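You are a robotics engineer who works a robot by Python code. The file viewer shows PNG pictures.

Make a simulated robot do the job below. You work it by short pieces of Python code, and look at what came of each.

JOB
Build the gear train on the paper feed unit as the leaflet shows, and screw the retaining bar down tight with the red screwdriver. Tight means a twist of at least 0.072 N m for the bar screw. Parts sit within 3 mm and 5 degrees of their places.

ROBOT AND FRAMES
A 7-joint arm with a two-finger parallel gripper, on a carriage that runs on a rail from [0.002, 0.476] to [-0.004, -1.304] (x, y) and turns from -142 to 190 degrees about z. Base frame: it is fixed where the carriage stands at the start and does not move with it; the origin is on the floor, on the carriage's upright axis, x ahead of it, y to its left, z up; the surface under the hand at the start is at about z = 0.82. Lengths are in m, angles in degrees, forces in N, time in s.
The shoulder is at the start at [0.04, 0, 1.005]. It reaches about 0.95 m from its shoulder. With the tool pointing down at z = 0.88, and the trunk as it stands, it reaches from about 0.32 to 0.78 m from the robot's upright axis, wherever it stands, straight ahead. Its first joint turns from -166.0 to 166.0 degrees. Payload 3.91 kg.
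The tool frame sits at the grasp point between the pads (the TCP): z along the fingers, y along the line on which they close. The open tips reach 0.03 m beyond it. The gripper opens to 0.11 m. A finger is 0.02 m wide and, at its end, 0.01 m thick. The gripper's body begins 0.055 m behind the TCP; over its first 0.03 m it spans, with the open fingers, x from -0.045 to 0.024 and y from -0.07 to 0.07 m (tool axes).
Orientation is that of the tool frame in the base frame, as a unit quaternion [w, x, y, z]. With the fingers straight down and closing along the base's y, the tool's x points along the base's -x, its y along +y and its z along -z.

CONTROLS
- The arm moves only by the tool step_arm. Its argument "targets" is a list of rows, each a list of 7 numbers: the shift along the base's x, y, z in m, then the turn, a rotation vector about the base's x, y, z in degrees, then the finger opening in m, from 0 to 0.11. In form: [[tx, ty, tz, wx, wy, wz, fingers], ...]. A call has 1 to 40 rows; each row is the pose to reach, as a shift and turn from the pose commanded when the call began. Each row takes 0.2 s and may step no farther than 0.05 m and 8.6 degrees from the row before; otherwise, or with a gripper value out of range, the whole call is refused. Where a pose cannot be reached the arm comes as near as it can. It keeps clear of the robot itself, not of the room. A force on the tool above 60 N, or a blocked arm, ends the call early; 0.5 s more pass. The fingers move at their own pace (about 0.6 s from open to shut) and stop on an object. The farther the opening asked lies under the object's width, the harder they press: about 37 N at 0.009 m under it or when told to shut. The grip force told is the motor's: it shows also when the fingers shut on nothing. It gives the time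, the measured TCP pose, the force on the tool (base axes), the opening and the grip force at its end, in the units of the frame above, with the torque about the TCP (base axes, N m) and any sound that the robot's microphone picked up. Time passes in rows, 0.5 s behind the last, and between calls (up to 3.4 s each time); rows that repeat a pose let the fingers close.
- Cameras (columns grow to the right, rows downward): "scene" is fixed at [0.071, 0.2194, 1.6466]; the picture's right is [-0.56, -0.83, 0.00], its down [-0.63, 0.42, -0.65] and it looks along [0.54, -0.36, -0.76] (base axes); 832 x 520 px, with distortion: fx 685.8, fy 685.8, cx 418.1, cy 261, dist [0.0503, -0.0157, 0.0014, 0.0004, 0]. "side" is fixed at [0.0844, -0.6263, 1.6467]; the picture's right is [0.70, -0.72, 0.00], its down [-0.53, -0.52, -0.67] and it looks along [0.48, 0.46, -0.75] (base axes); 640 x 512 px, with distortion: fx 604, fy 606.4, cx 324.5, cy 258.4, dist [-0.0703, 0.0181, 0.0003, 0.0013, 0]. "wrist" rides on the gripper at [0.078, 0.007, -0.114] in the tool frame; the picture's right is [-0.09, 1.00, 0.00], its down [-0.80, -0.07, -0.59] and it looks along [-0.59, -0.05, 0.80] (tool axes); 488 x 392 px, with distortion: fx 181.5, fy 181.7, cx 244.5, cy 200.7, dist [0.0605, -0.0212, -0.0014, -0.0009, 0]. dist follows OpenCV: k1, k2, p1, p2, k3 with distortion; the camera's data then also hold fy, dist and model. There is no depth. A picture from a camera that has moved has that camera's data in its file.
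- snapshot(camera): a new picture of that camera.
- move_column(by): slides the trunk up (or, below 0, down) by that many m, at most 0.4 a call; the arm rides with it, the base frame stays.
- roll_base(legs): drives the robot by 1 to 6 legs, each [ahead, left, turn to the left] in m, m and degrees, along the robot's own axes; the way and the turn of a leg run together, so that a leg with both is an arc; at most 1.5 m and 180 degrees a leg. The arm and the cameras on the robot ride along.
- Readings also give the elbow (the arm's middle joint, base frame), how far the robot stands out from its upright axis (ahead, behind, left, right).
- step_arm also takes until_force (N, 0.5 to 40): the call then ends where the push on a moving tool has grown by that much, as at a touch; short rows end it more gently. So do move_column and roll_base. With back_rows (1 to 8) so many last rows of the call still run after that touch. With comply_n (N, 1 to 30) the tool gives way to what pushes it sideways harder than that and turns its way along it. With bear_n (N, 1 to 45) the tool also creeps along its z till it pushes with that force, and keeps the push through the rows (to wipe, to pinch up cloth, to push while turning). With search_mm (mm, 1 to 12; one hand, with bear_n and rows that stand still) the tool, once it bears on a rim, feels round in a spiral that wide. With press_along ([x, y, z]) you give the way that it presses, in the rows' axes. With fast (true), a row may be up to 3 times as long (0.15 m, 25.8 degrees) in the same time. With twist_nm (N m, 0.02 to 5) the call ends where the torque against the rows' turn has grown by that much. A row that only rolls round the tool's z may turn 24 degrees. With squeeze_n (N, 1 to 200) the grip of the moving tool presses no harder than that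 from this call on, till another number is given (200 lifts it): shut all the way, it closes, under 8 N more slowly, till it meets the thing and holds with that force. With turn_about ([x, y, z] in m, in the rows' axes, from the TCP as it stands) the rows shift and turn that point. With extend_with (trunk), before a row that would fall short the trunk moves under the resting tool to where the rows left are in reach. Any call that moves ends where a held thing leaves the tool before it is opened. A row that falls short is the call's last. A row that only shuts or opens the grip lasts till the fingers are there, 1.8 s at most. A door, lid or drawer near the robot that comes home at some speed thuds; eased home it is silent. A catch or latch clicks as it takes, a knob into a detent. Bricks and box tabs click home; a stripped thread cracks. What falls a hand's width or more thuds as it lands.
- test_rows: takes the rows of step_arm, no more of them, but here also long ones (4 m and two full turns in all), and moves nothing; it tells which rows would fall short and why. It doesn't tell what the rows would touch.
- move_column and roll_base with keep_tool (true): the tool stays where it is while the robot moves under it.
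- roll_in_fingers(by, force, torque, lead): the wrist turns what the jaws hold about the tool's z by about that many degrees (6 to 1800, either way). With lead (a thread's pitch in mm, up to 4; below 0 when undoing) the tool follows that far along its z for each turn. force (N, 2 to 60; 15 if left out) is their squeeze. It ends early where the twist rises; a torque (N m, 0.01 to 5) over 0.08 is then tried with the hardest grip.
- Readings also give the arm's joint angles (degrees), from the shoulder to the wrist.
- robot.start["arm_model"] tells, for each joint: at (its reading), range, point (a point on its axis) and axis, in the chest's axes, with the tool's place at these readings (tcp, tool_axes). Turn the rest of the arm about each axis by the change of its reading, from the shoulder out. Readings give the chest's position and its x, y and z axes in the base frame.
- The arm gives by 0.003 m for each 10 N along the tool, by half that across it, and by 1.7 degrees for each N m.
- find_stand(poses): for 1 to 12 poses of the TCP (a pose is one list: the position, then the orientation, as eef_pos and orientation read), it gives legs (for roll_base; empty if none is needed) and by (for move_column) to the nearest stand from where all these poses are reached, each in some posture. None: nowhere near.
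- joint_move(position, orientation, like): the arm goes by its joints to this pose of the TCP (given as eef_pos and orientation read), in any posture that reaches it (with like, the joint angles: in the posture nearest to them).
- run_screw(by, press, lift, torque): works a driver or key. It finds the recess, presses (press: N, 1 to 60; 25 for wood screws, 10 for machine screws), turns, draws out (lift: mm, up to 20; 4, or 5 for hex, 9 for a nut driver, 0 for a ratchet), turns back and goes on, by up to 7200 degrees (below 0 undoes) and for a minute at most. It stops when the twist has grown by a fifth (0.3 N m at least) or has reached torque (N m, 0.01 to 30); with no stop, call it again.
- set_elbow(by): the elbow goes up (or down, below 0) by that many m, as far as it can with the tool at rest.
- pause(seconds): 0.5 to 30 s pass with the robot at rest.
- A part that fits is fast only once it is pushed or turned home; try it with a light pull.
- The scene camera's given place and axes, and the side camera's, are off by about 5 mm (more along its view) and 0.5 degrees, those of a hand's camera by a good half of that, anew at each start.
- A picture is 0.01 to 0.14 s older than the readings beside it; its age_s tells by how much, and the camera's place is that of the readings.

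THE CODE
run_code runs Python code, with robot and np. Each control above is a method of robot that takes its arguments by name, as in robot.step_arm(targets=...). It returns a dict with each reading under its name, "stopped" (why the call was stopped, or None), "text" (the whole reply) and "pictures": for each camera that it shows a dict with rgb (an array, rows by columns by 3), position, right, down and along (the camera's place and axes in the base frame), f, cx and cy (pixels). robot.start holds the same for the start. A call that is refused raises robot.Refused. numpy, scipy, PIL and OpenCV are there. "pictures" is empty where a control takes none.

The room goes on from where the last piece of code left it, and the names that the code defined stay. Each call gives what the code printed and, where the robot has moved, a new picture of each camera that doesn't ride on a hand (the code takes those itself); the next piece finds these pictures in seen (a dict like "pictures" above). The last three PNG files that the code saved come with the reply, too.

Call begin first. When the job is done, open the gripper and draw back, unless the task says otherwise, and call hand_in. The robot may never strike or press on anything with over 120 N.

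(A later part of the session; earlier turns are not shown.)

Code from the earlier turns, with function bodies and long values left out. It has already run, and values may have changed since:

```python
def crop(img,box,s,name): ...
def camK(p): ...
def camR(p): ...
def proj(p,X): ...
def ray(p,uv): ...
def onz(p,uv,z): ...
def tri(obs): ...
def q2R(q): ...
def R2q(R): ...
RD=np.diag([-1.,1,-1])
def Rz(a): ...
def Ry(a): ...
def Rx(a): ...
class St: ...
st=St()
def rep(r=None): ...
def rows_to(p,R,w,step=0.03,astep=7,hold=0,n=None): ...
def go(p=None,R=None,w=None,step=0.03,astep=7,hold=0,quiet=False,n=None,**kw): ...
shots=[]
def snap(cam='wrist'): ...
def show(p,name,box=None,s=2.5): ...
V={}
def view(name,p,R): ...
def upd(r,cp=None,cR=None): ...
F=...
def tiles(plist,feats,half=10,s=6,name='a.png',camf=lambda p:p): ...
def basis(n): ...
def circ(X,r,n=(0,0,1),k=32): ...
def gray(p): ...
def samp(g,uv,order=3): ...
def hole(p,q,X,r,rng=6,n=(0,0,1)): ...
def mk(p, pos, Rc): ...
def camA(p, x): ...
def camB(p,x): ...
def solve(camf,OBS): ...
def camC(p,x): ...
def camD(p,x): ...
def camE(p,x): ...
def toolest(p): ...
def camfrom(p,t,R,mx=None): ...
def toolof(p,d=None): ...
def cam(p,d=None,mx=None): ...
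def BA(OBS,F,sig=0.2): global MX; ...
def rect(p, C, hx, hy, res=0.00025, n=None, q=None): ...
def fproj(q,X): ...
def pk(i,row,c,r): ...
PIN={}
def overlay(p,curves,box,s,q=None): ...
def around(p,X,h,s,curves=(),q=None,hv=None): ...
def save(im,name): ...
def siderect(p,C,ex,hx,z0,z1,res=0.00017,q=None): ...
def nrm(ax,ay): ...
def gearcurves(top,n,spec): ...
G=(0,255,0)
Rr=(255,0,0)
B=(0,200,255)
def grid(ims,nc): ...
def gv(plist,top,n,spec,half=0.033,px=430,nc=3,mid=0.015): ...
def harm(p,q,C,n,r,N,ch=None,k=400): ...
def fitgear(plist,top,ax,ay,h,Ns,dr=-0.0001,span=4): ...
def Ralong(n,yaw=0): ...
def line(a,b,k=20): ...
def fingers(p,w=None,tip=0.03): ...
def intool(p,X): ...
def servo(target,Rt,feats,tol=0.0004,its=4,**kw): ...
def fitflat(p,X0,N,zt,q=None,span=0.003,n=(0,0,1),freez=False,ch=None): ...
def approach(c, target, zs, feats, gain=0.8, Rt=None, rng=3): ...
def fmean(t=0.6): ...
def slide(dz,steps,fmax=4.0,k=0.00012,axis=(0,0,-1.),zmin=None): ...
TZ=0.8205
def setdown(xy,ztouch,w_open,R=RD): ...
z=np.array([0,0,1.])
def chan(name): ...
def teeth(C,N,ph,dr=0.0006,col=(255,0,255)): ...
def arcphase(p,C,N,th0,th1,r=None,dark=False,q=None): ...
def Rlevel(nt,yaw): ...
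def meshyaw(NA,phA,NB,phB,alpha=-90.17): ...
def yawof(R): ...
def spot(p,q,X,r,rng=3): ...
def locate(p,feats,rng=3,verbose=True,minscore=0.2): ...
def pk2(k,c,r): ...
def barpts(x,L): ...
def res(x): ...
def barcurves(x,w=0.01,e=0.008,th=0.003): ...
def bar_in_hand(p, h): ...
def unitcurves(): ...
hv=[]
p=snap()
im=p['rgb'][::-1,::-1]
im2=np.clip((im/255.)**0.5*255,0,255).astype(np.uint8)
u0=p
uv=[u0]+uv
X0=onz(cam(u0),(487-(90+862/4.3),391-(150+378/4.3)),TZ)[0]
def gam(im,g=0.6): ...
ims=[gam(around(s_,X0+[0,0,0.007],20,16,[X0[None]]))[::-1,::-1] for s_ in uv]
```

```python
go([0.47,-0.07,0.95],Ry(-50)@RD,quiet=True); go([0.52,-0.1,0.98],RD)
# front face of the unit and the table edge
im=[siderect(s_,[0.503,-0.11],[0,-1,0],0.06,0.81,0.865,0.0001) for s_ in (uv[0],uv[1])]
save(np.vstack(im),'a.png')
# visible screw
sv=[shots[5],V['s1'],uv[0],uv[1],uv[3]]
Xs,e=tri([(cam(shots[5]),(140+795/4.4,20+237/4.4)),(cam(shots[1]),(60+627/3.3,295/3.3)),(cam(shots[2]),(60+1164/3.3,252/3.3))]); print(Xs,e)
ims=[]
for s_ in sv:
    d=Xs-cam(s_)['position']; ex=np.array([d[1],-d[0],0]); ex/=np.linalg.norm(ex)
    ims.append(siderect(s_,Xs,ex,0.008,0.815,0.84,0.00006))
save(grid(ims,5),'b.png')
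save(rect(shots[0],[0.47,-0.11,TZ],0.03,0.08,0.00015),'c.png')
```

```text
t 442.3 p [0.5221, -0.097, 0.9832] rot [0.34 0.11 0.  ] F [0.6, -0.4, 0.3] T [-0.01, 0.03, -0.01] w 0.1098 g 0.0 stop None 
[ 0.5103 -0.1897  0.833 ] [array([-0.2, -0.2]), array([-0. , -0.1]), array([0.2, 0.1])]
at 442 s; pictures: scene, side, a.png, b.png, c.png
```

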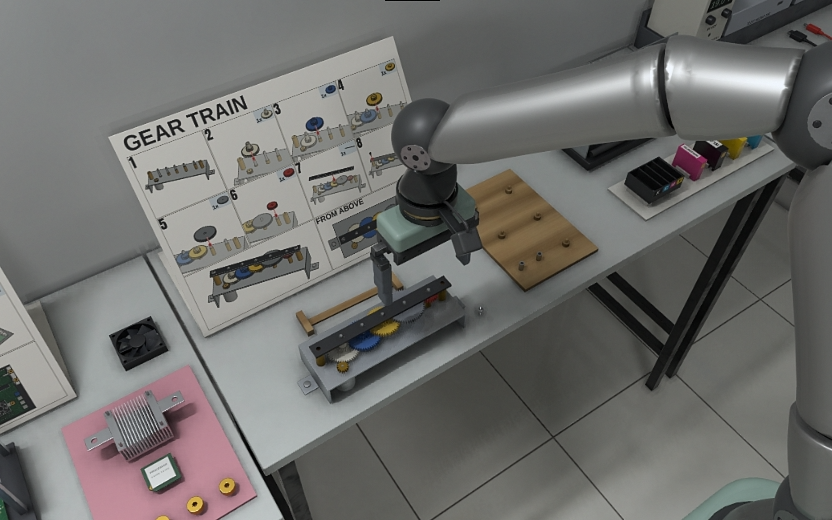

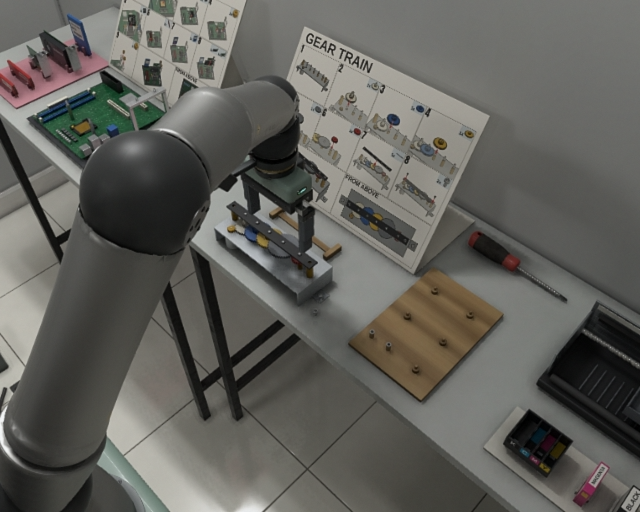

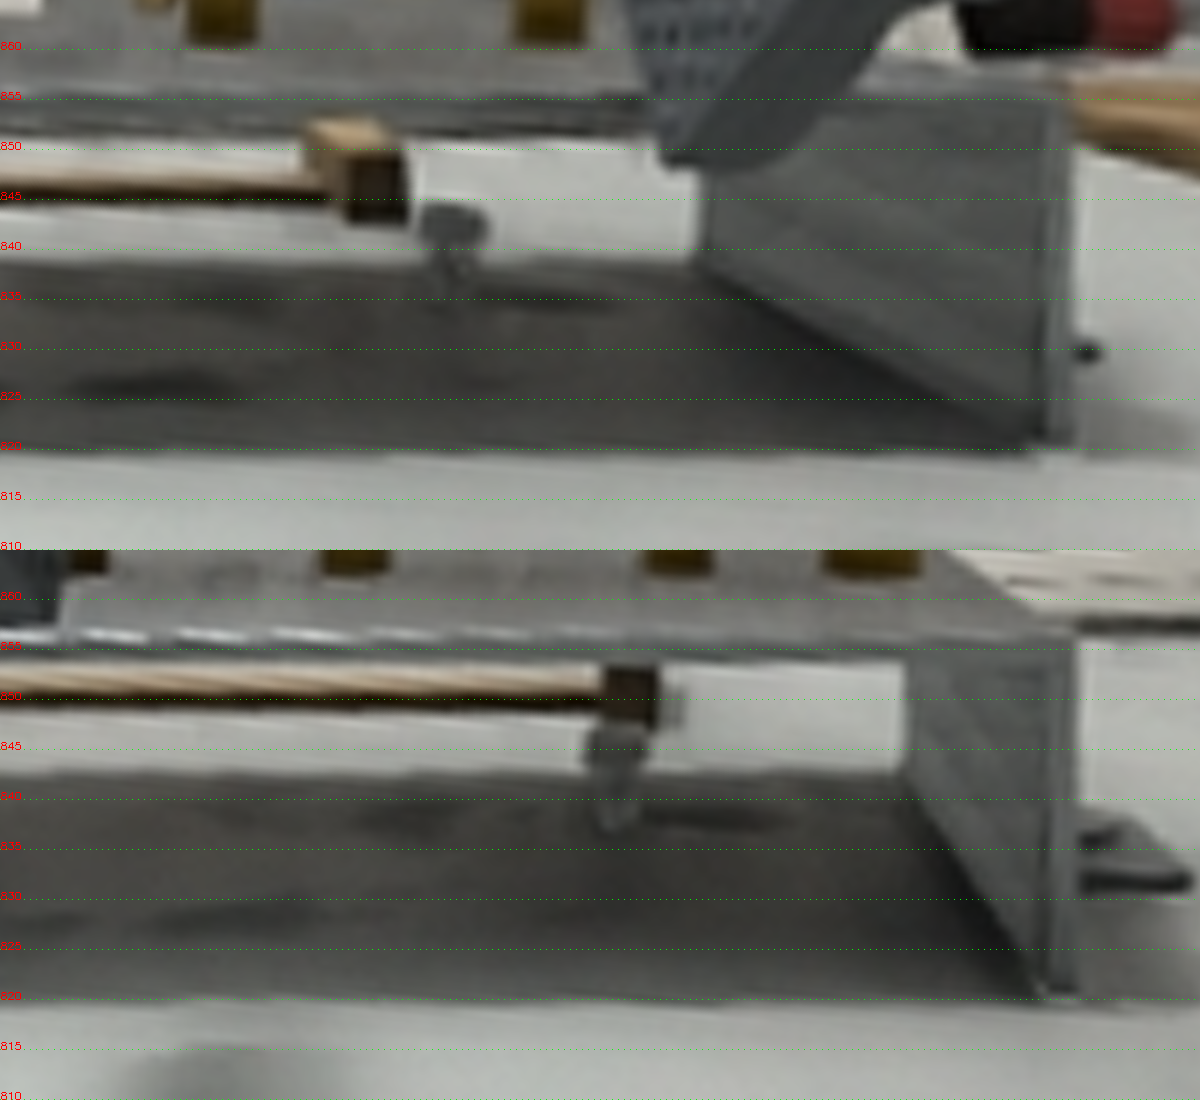

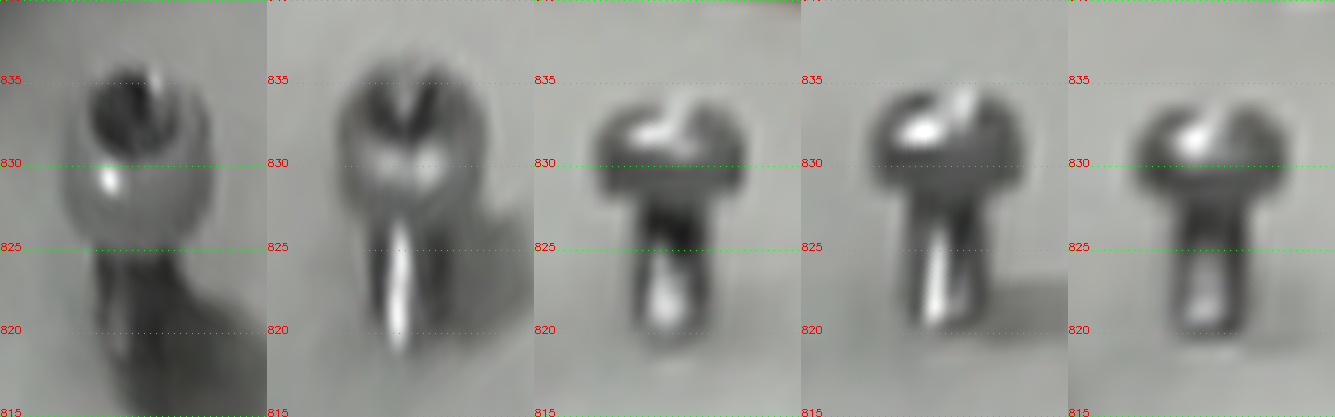

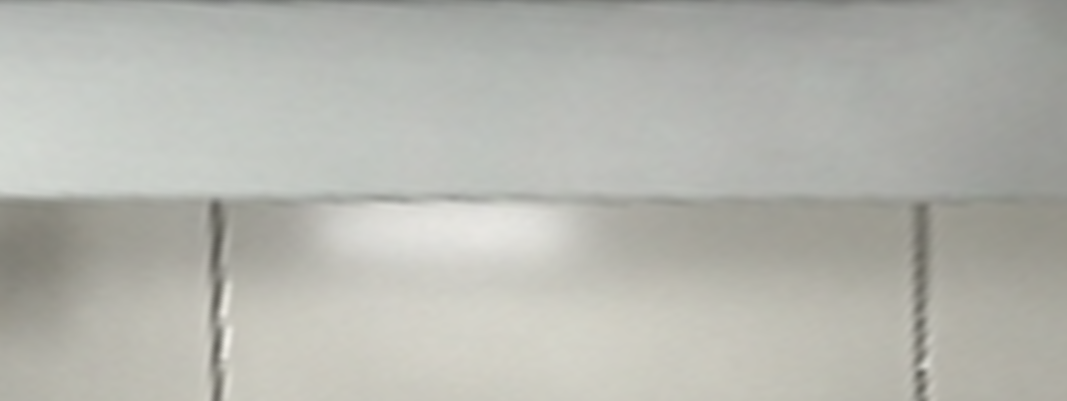

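```python
U0=[(197,158),(248,146),(249,146),(236,148)]; HP=[(317,262),(328,262),(335,265),(320,275)]
obs=[(cam(s_),(u[0]-20+(639-h[0])/16,u[1]-20+(639-h[1])/16)) for s_,u,h in zip(uv,U0,HP)]
print(tri(obs)); print([onz(q_,u_,0.831)[0] for q_,u_ in obs])
RH=Ry(-80)@RD
poses=[[[x,-0.111,zz],R2q(RH)] for x,zz in [(0.46,0.84),(0.535,0.837),(0.46,0.92),(0.51,0.91)]]
r=robot.find_stand(poses=[list(map(float,[*a,*b])) for a,b in poses]); print(r['text'])
print(robot.test_rows(targets=rows_to([0.45,-0.111,0.90],RH,0.03)+rows_to([0.46,-0.111,0.84],RH,0.03,n=1)+rows_to([0.535,-0.111,0.837],RH,0.03,n=1))['text'])
```

```text
(array([ 0.5598, -0.1121,  0.8309]), [array([-0.1, -0.2]), array([ 0.2, -0.1]), array([-0.1,  0. ]), array([0. , 0.2])])
[array([ 0.5603, -0.1122,  0.831 ]), array([ 0.5595, -0.1123,  0.831 ]), array([ 0.5593, -0.112 ,  0.831 ]), array([ 0.5584, -0.1115,  0.831 ])]
legs: []
by: 0.1
would fall short: row 10, 11, 12, 13 (row 10: joint 4 at its end (1 is at the shoulder); short by 0.01 m and 7.0 degrees; another posture of the arm reaches the last pose; with extend_with the robot looks for a place from which the rows are in reach)
at 442 s; pictures: scene, side
```

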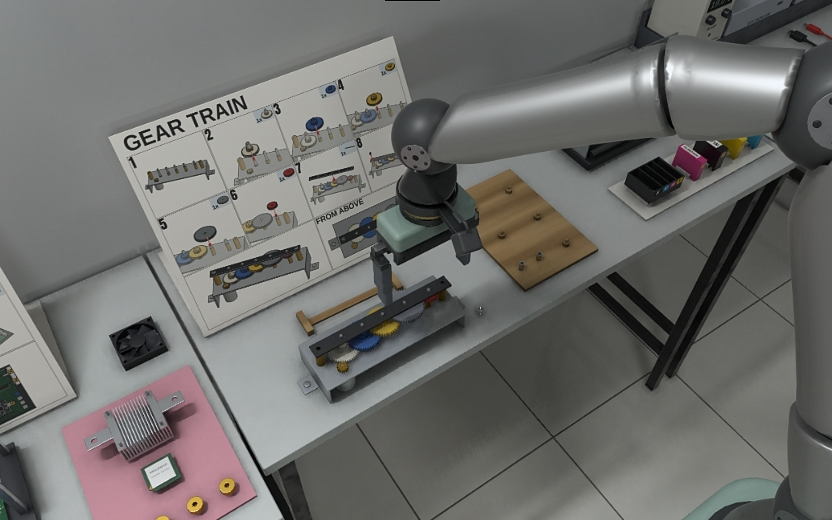

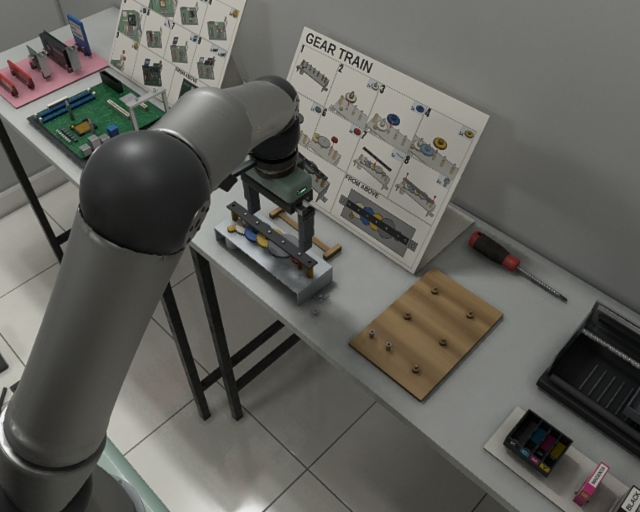

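```python
SA=np.array([0.5103,-0.1897,0.833]); SB=np.array([0.5595,-0.112,0.833])
def screwcurves(top,n=np.array([0,0,1.])):
    return [(circ(top-n*0.002,0.0045,n,20),G),(circ(top-n*0.004,0.0045,n,20),Rr),(circ(top-n*0.013,0.0021,n,10),B),(top[None],(255,0,255))]
go([0.5103,-0.1897,0.93],RD,w=0.02,hold=3)
go([0.5103,-0.1897,0.89],RD)
HF=['h1','h2']
p=approach(np.zeros(3),SA,[0.878,0.872,0.868],HF,Rt=RD,gain=0.7)
save(overlay(p,screwcurves(SA)+fingers(p),(215,145,275,195),20),'a.png')
show(p,'b.png',(60,0,460,260),3)
```

```text
t 444.1 p [0.5128, -0.1894, 0.9311] rot [0.34 0.23 0.11] F [-0.2, 1.0, -0.3] T [-0.01, -0.03, -0.01] w 0.0575 g 0.1 stop None 
t 445.5 p [0.5129, -0.1882, 0.8918] rot [0.   0.11 0.11] F [-0.6, 0.6, -0.9] T [-0.02, 0.03, 0.02] w 0.0215 g 0.0 stop None 
 at z 0.8915 err [-2.09 -1.61] rot err [-0.01 -0.07 -0.11] F [-0.6, 0.6, -0.9]
 at z 0.8782 err [-0.56 -0.37] rot err [ 0.02 -0.17 -0.12] F [0.8, 0.1, -0.8]
 at z 0.8720 err [-0.52 -0.27] rot err [ 0.08 -0.22 -0.16] F [-0.3, 0.5, 0.1]
 at z 0.8679 err [-0.1   0.82] rot err [-0.33  0.11 -0.12] F [0.6, 0.1, 0.5]
at 448 s; pictures: scene, side, a.png, b.png
```

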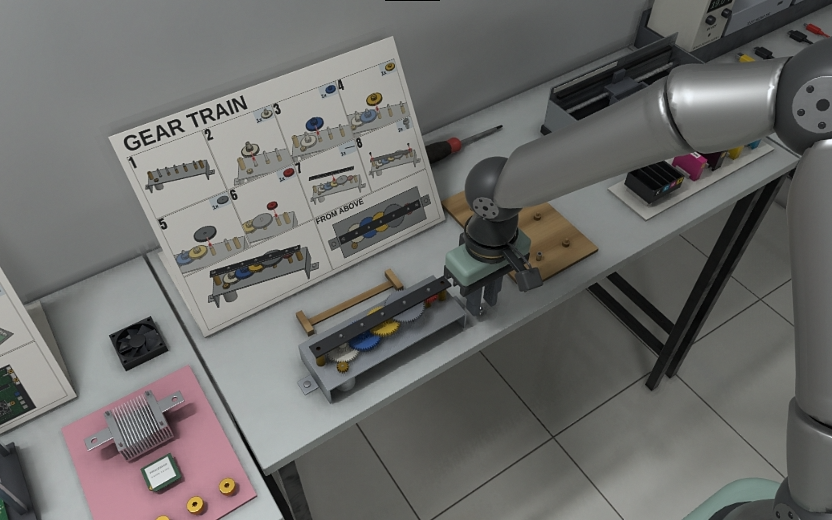

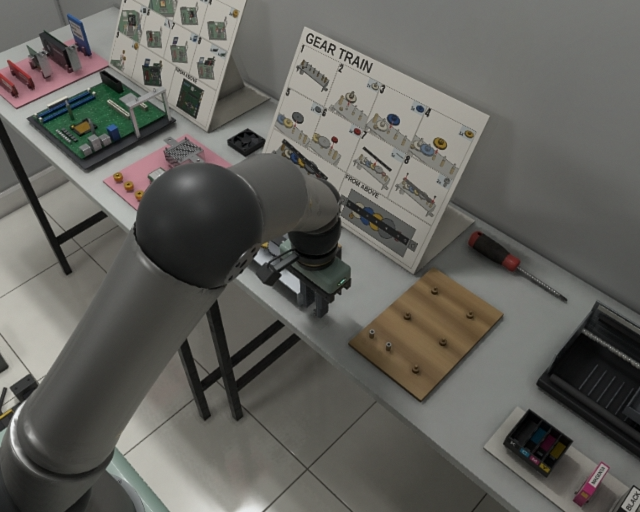

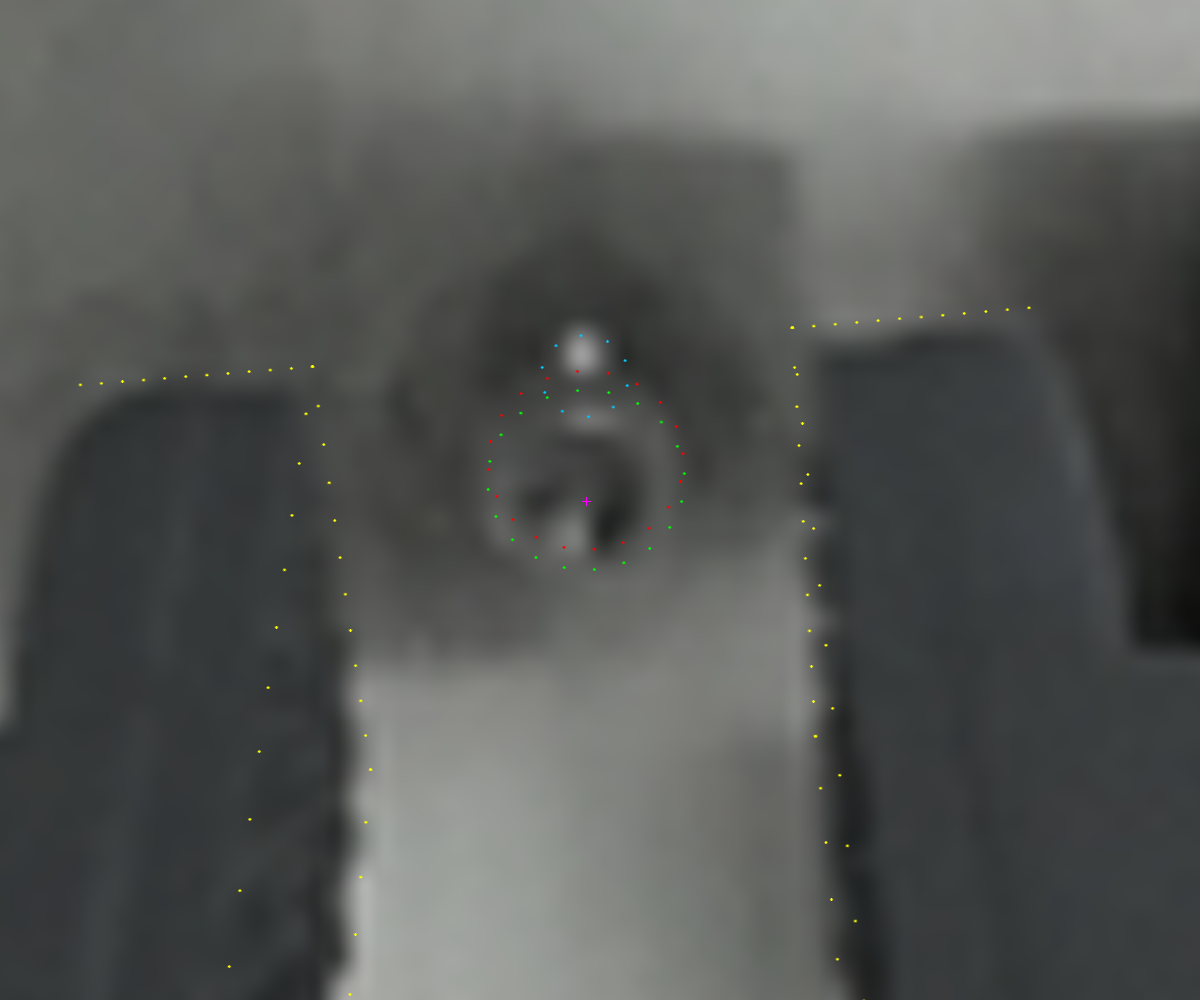

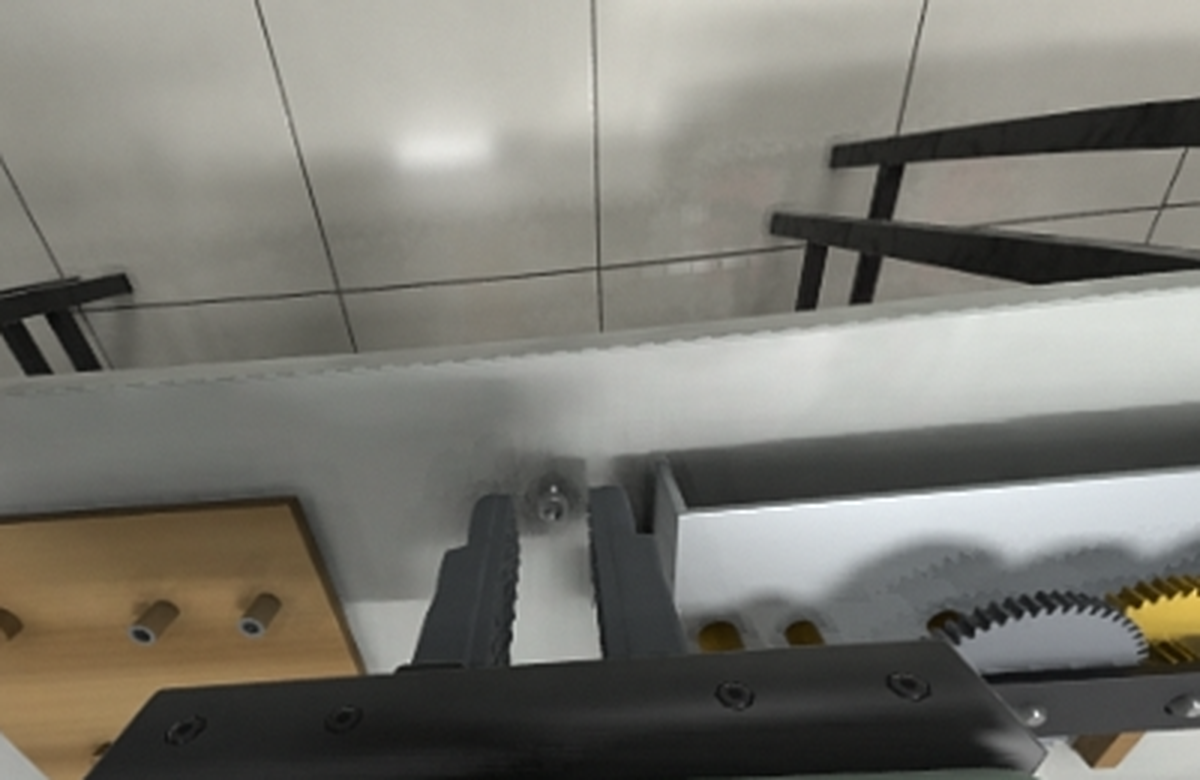

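```python
p=approach(np.zeros(3),SA,[0.864,0.861,0.859,0.8575,0.857],HF,Rt=RD,gain=0.6)
for i in range(3):
    t,R=toolof(p); e=SA-t; e[2]=0.857-t[2]
    if abs(e[1])<0.0004 and abs(e[0])<0.0008: break
    go(st.cp+e*0.6,quiet=True,n=2); p=snap(); locate(p,HF,verbose=False); print(intool(p,SA)*1000)
print(intool(p,SA)*1000); pre=p
go(w=0.0,hold=3,squeeze_n=12)
p=snap(); locate(p,HF); hs=intool(p,SA); print(hs*1000)
save(np.hstack([gam(overlay(s_,screwcurves(SA),(228,155,262,190),18)) for s_ in (pre,p)]),'a.png')
```

```text
at z 0.8679 err [-0.09  0.83] rot err [-0.34  0.11 -0.12] F [0.6, 0.1, 0.5]
 at z 0.8638 err [ 0.54 -1.26] rot err [-0.37  0.07 -0.12] F [0.1, -0.4, -0.4]
 at z 0.8622 err [ 0.23 -0.46] rot err [ 0.06 -0.18  0.4 ] F [0.2, 0.2, 0.6]
 at z 0.8591 err [1.31 0.09] rot err [0.19 0.   0.08] F [-0.1, 0.2, -0.3]
 at z 0.8563 err [-0.43  0.34] rot err [ 0.26  0.04 -0.02] F [0.0, -0.3, 0.4]
 at z 0.8572 err [-0.88  0.42] rot err [-0.26  0.28  0.06] F [0.3, -0.3, -0.5]
[ 0.1527  0.2796 23.7396]
[ 0.1527  0.2796 23.7396]
t 454.2 p [0.5097, -0.1904, 0.857] rot [ 0.23 -0.23  0.  ] F [-0.6, -0.9, -0.2] T [0.01, 0.0, -0.01] w 0.0078 g 26.2 stop None 
loc [('h1', 0.46), ('h2', 0.66)] d [0.25 0.08 0.26] res 0.04
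[ 0.1731  0.1987 23.7503]
at 454 s; pictures: scene, side, a.png
```

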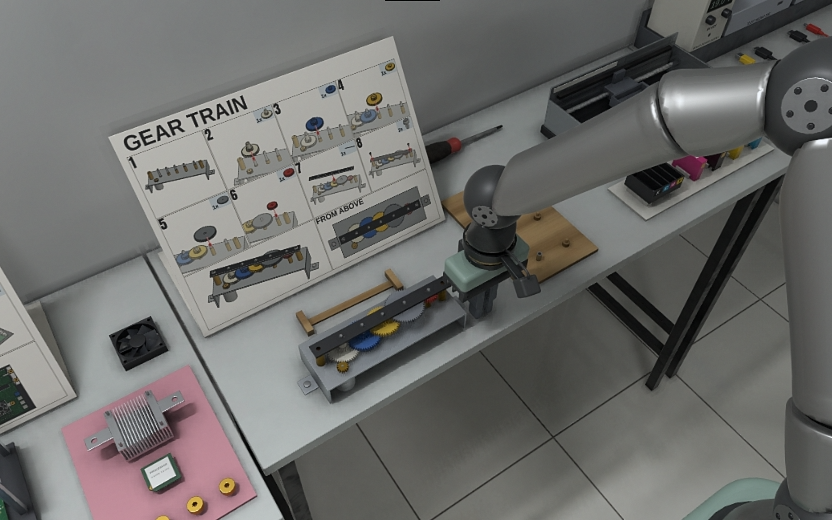

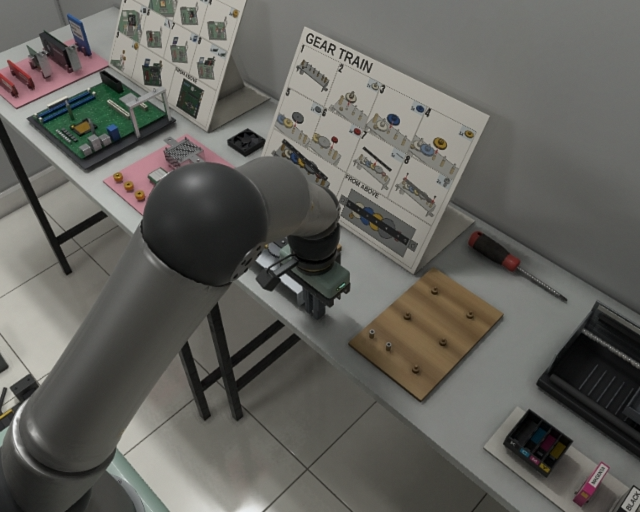

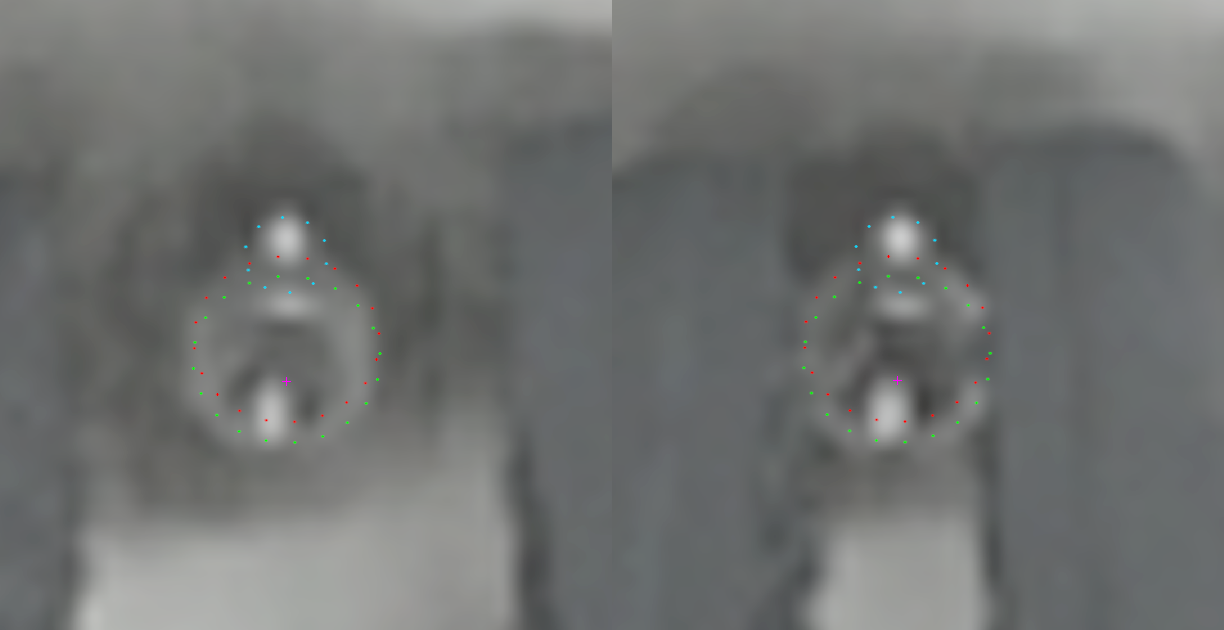

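```python
Rs=toolof(p)[1]; ns=Rs.T@z; ct=np.array([0.0002,0.0001,0.0366])
go(st.cp+[0,0,0.03],step=0.01,quiet=True); go([0.515,-0.18,0.95],quiet=True)
Rt=Rlevel(ns,0)
go(np.r_[F['postR'][:2],0.905]-Rt@ct,Rt,hold=1)
p=snap(); locate(p,HF+['p4','p5']); print(p['d'][:3]*1000); locate(p,HF)
def postcurves(n_): return [(circ(F[n_],0.0022,k=12),(255,255,0)),(circ(F[n_]+[0,0,0.004],0.00325,k=16),(0,255,255))]+[(PIN[k][None],(255,255,0)) for k in PIN]
t,R=toolof(p)
save(gam(overlay(p,screwcurves(t+R@hs)+postcurves('postR'),(215,140,335,200),11)),'a.png')
```

```text
t 457.9 p [0.5462, -0.1424, 0.943] rot [ 0.23 -0.23 -0.11] F [-0.4, -0.2, -0.6] T [0.01, -0.01, 0.0] w 0.0078 g 25.4 stop None 
loc [('h1', 0.58), ('h2', 0.73), ('p4', 1.36), ('p5', 0.53)] d [ 0.15  0.32 -0.59] res 0.09
[ 0.148   0.3188 -0.5928]
loc [('h1', 0.57), ('h2', 0.72)] d [ 0.2   0.4  -0.32] res 0.07
at 458 s; pictures: scene, side, a.png
```

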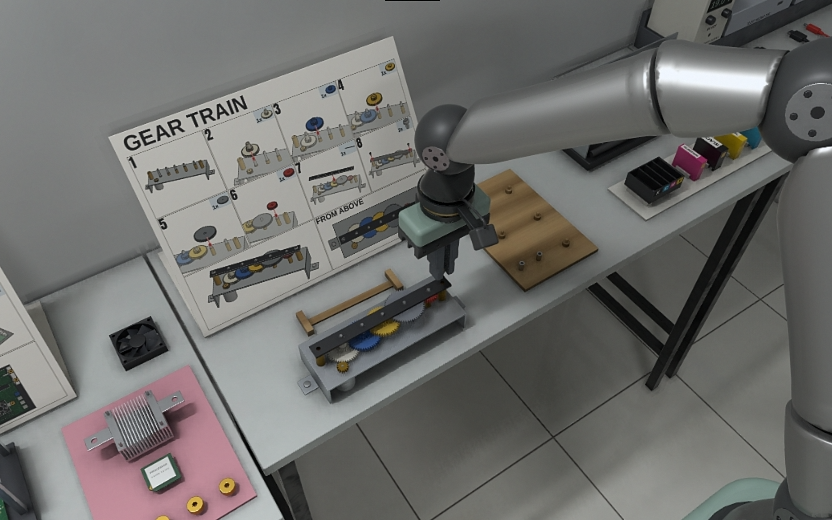

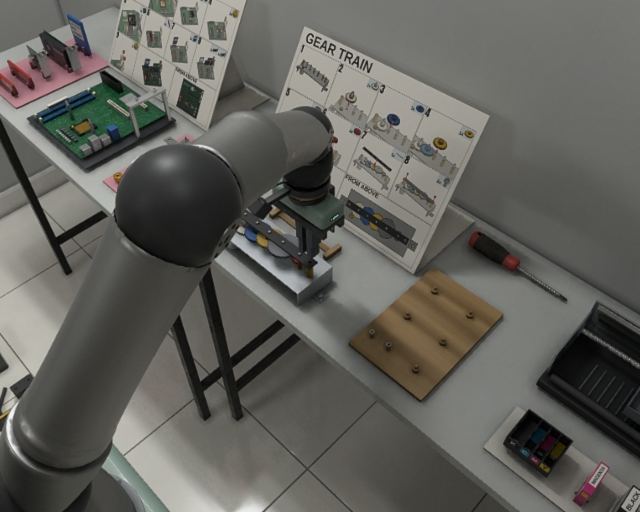

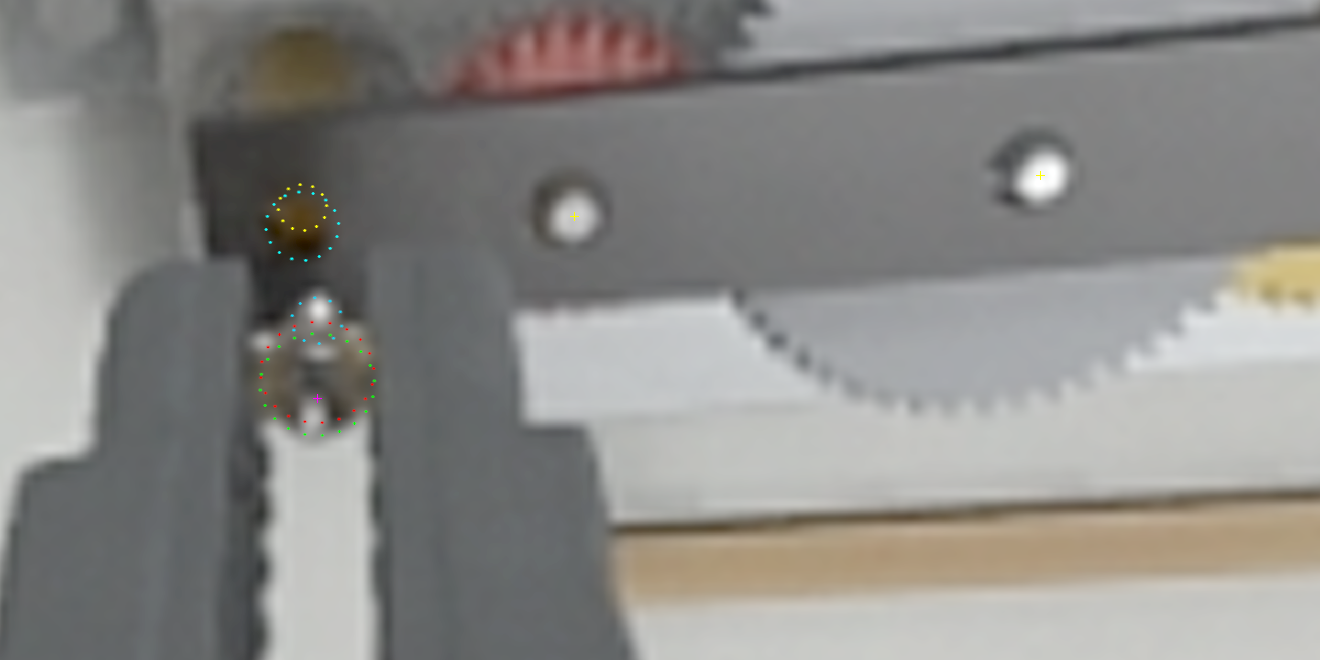

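```python
RF=HF+['p4']
p=approach(ct,F['postR'],[0.901,0.898,0.8955,0.8935,0.892],RF,Rt=Rt,gain=0.6)
def seat(ct,target,feats,n=9,dz=0.0008,fmax=2.0,gain=0.5):
    for i in range(n):
        f=fmean(); p=snap(); t,R=locate(p,feats,verbose=False); X=t+R@ct; e=(target-X)[:2]
        print('  tip z %.4f'%X[2],'err',np.round(e*1000,2),'F',f,'T',st.last['wrist_torque'])
        if f[2]>fmax: return p
        go(st.cp+np.r_[e*gain,-dz],quiet=True,n=2)
    return p
p=seat(ct,F['postR'],RF,n=11)
t,R=toolof(p)
save(gam(overlay(p,screwcurves(t+R@hs)+postcurves('postR'),(215,140,335,200),11)),'a.png')
```

```text
at z 0.9066 err [-1.02 -0.97] rot err [-0.02  0.05  0.01] F [-0.4, -0.2, -0.6]
 at z 0.9017 err [-1.94 -0.45] rot err [0.02 0.05 0.  ] F [-0.1, 0.4, -0.4]
 at z 0.8977 err [-1.25  0.02] rot err [-0.2  -0.3  -0.08] F [-0.5, -0.1, 0.3]
 at z 0.8957 err [-0.05 -0.35] rot err [-0.16 -0.24 -0.06] F [0.2, 0.0, -0.4]
 at z 0.8922 err [0.59 0.07] rot err [ 0.08  0.24 -0.03] F [1.1, 0.1, 0.0]
 at z 0.8921 err [-0.02 -0.97] rot err [ 0.09  0.17 -0.06] F [0.8, 0.1, 0.0]
  tip z 0.8922 err [ 0.05 -0.81] F [0.1 0.  1.1] T [0.0, 0.0, 0.0]
  tip z 0.8922 err [ 0.05 -0.83] F [-0.2  0.1  0.9] T [0.01, -0.01, 0.01]
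  tip z 0.8912 err [ 0.58 -0.01] F [0.3 0.3 0. ] T [-0.03, 0.02, 0.0]
  tip z 0.8901 err [0.57 0.08] F [ 0.3 -0.5 -1. ] T [0.01, 0.0, 0.03]
  tip z 0.8881 err [-0.27  0.58] F [-0.6 -0.2 -0.5] T [0.01, 0.0, 0.01]
  tip z 0.8881 err [-0.27  0.58] F [ 0.5  0.4 -0.3] T [-0.01, -0.03, 0.0]
  tip z 0.8873 err [0.78 0.12] F [ 0.  -0.5 -0.2] T [0.0, 0.01, 0.04]
  tip z 0.8857 err [ 0.01 -0.78] F [-0.5  0.6 -0.7] T [-0.01, -0.01, -0.05]
  tip z 0.8848 err [-0.72  0.32] F [-1.1  0.6  0.8] T [0.01, 0.03, -0.02]
  tip z 0.8848 err [-0.69  0.35] F [-0.4  0.2 -0.7] T [0.02, -0.02, 0.01]
  tip z 0.8840 err [-0.22  0.19] F [-0.6 -0.1 -0.9] T [-0.01, 0.01, -0.01]
at 475 s; pictures: scene, side, a.png
```

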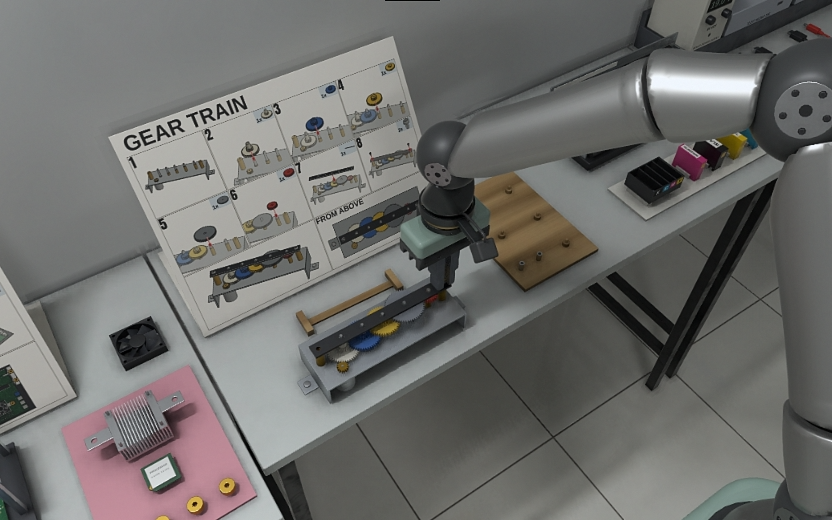

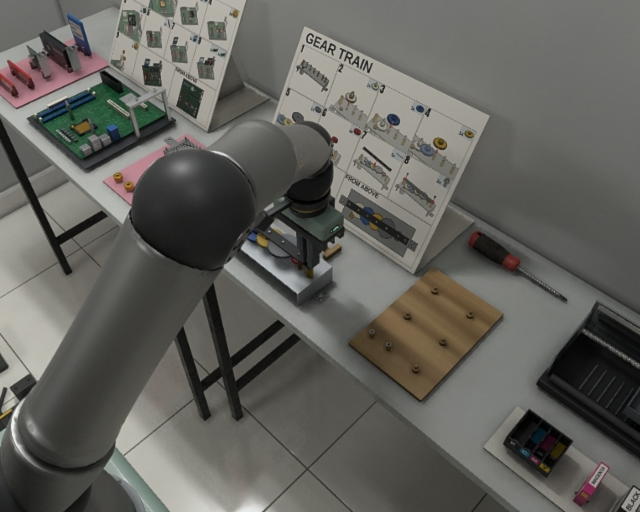

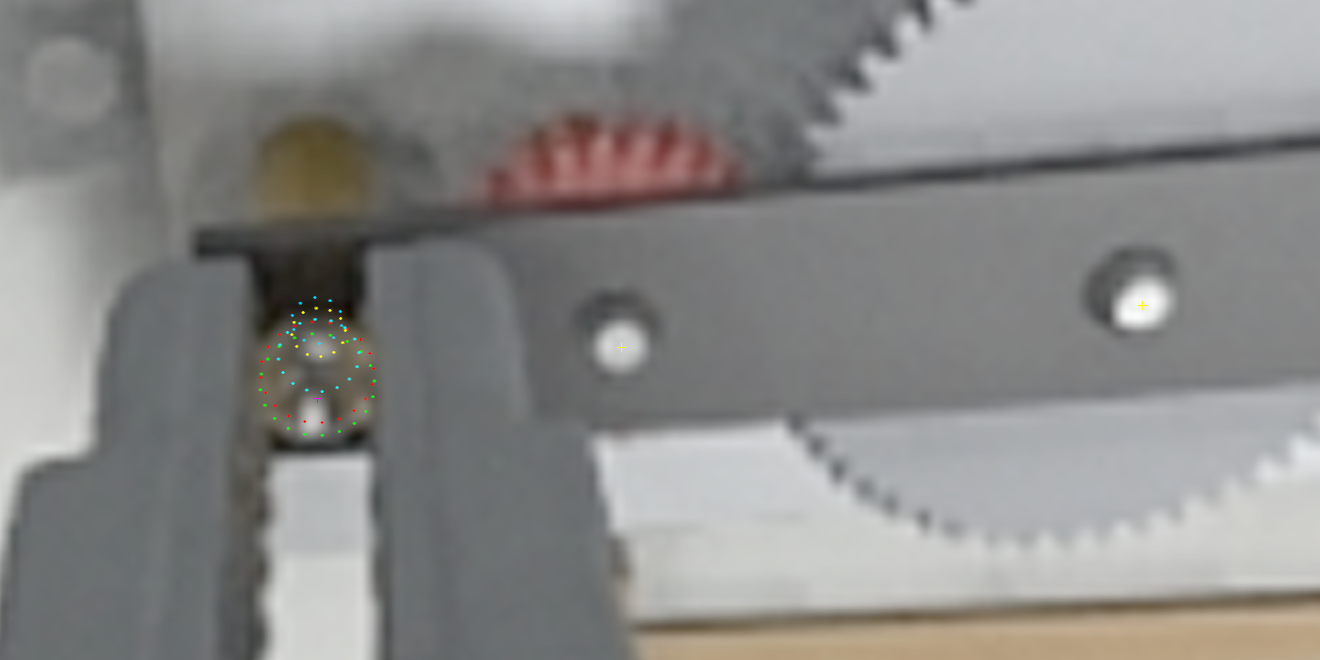

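```python
p=seat(ct,F['postR'],RF,n=6,dz=0.0005,gain=0.3)
t,R=toolof(p); print(t, st.last['text'][-200:])
save(gam(overlay(p,screwcurves(t+R@hs)+postcurves('postR'),(215,140,335,200),11)),'a.png')
s1=snap('scene'); crop(s1['rgb'],(410,255,480,315),14,'b.png')
```

```text
tip z 0.8840 err [-0.22  0.21] F [-1.2 -0.5  3.2] T [0.0, -0.03, 0.0]
[ 0.5447 -0.144   0.9206] robot x, y, heading: [-0.0023, -0.2306, -0.0]
stands out: [0.602, 0.209, 0.919, 1.282]
chest position: [-0.0014, -0.2321, 1.0049]
chest axes: [[1.0, 0.0, 0.0001], [0.0, 1.0, 0.0], [-0.0001, 0.0, 1.0]]
at 476 s; pictures: scene, side, a.png, b.png
```

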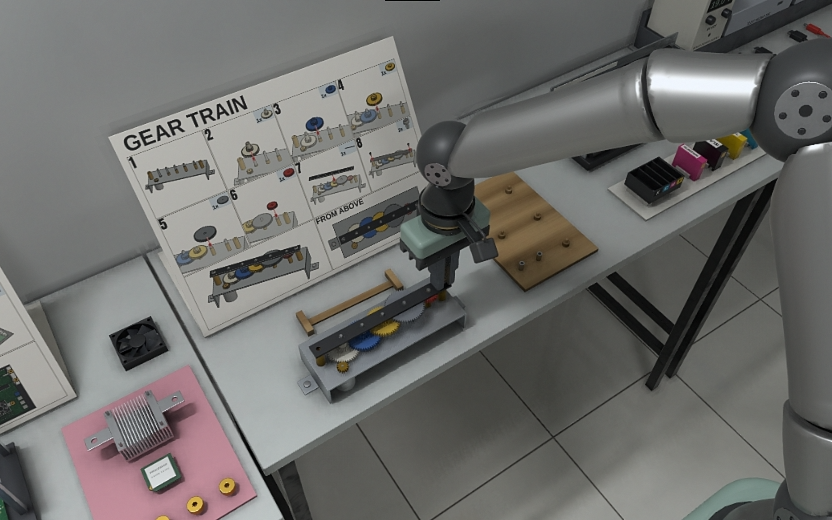

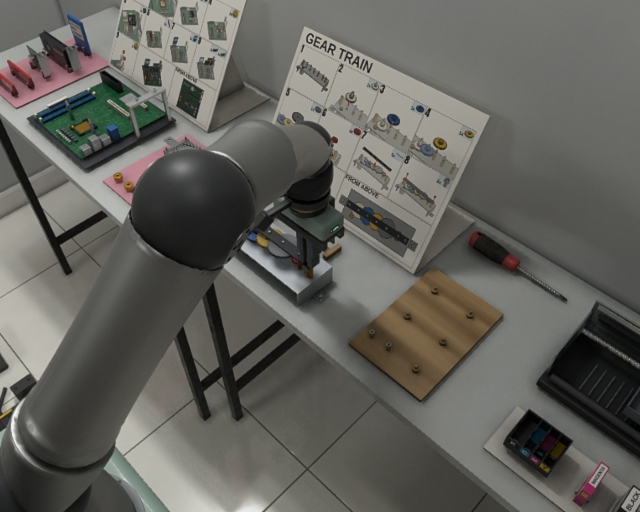

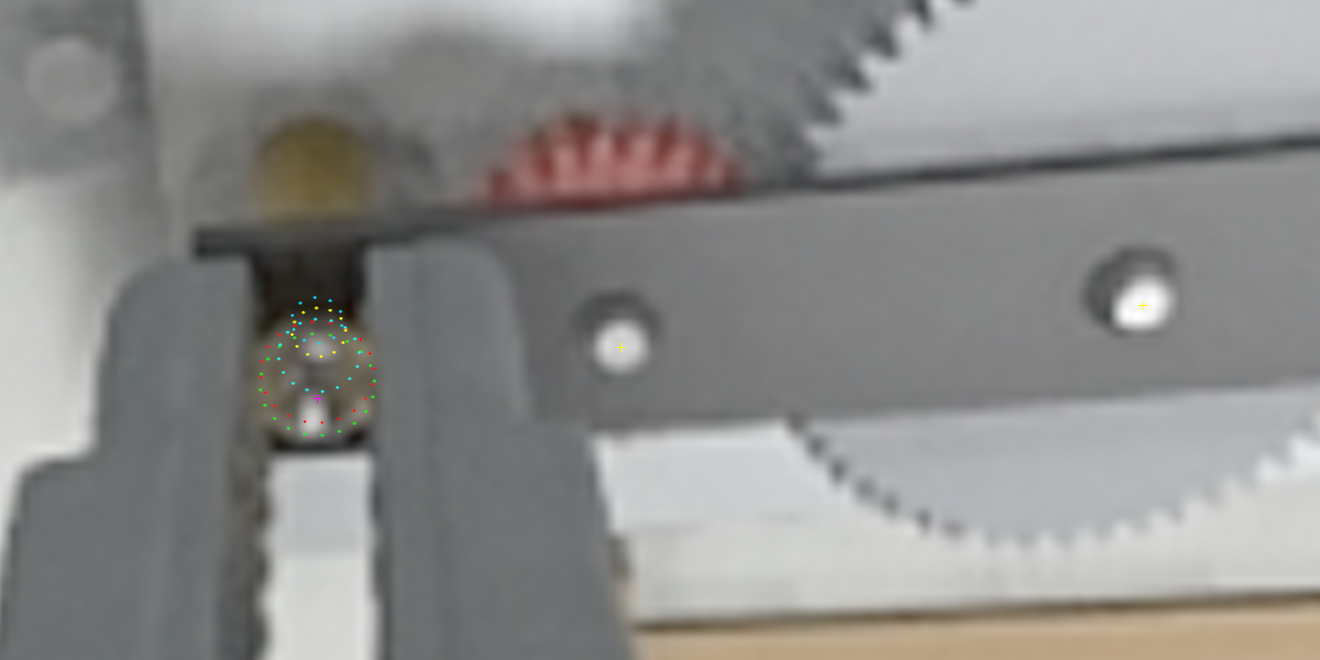

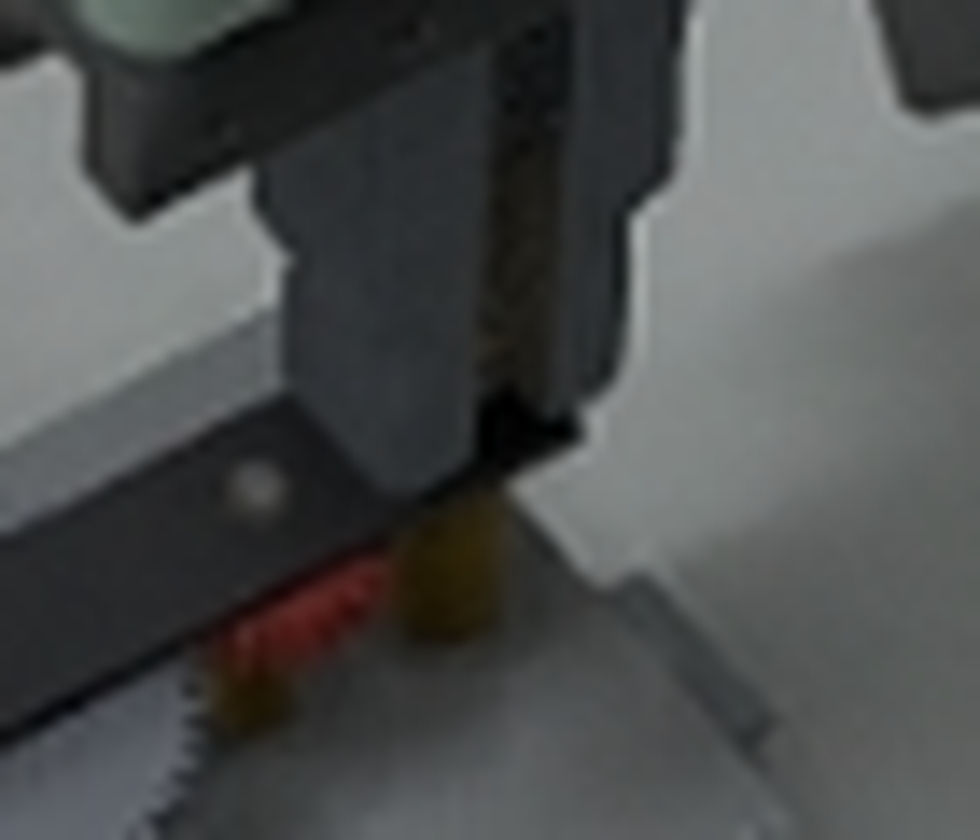

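```python
print(fmean(1.5)); pa=p
go(w=0.016,hold=2); print(fmean(1.5))
p=snap(); t,R=locate(p,RF); print(t)
tt,RR=toolof(pa); top=tt+RR@hs; print(top)
save(np.hstack([gam(overlay(s_,screwcurves(top),(228,155,262,190),18)) for s_ in (pa,p)]),'a.png')
print(st.last['text'])
```

```text
[-0.7 -0.8  1.7]
t 478.0 p [0.5436, -0.1433, 0.9203] rot [ 0.11 -0.46  0.  ] F [0.0, -0.6, 0.6] T [0.01, -0.01, 0.01] w 0.0157 g 0.2 stop None 
[ 0.5 -0.5  0.6]
loc [('h1', 0.54), ('h2', 0.78), ('p4', 1.21)] d [ 0.05 -0.18 -0.33] res 0.06
[ 0.5439 -0.1433  0.9195]
[ 0.5447 -0.1437  0.8969]
time: 479.5
eef_pos: [0.5436, -0.1433, 0.9203]
orientation: [0.004, 0.0, 1.0, 0.001]
force: [0.5, -0.5, 0.6]
mean force: [-0.03, -0.05, 0.23]
wrist_torque: [0.0, 0.04, 0.02]
width: 0.0157
grip_force: 0.0
joint angles: [22.4, 34.4, 43.5, 101.9, -28.4, 54.8, 32.8]
elbow: [0.2672, -0.2967, 1.3045]
trunk travel left (down, up): [-0.45, 0.14]
robot x, y, heading: [-0.0023, -0.2306, -0.0]
stands out: [0.601, 0.209, 0.919, 1.282]
chest position: [-0.0013, -0.2321, 1.0049]
chest axes: [[1.0, 0.0, 0.0], [0.0, 1.0, 0.0], [0.0, 0.0, 1.0]]
at 480 s; pictures: scene, side, a.png
```

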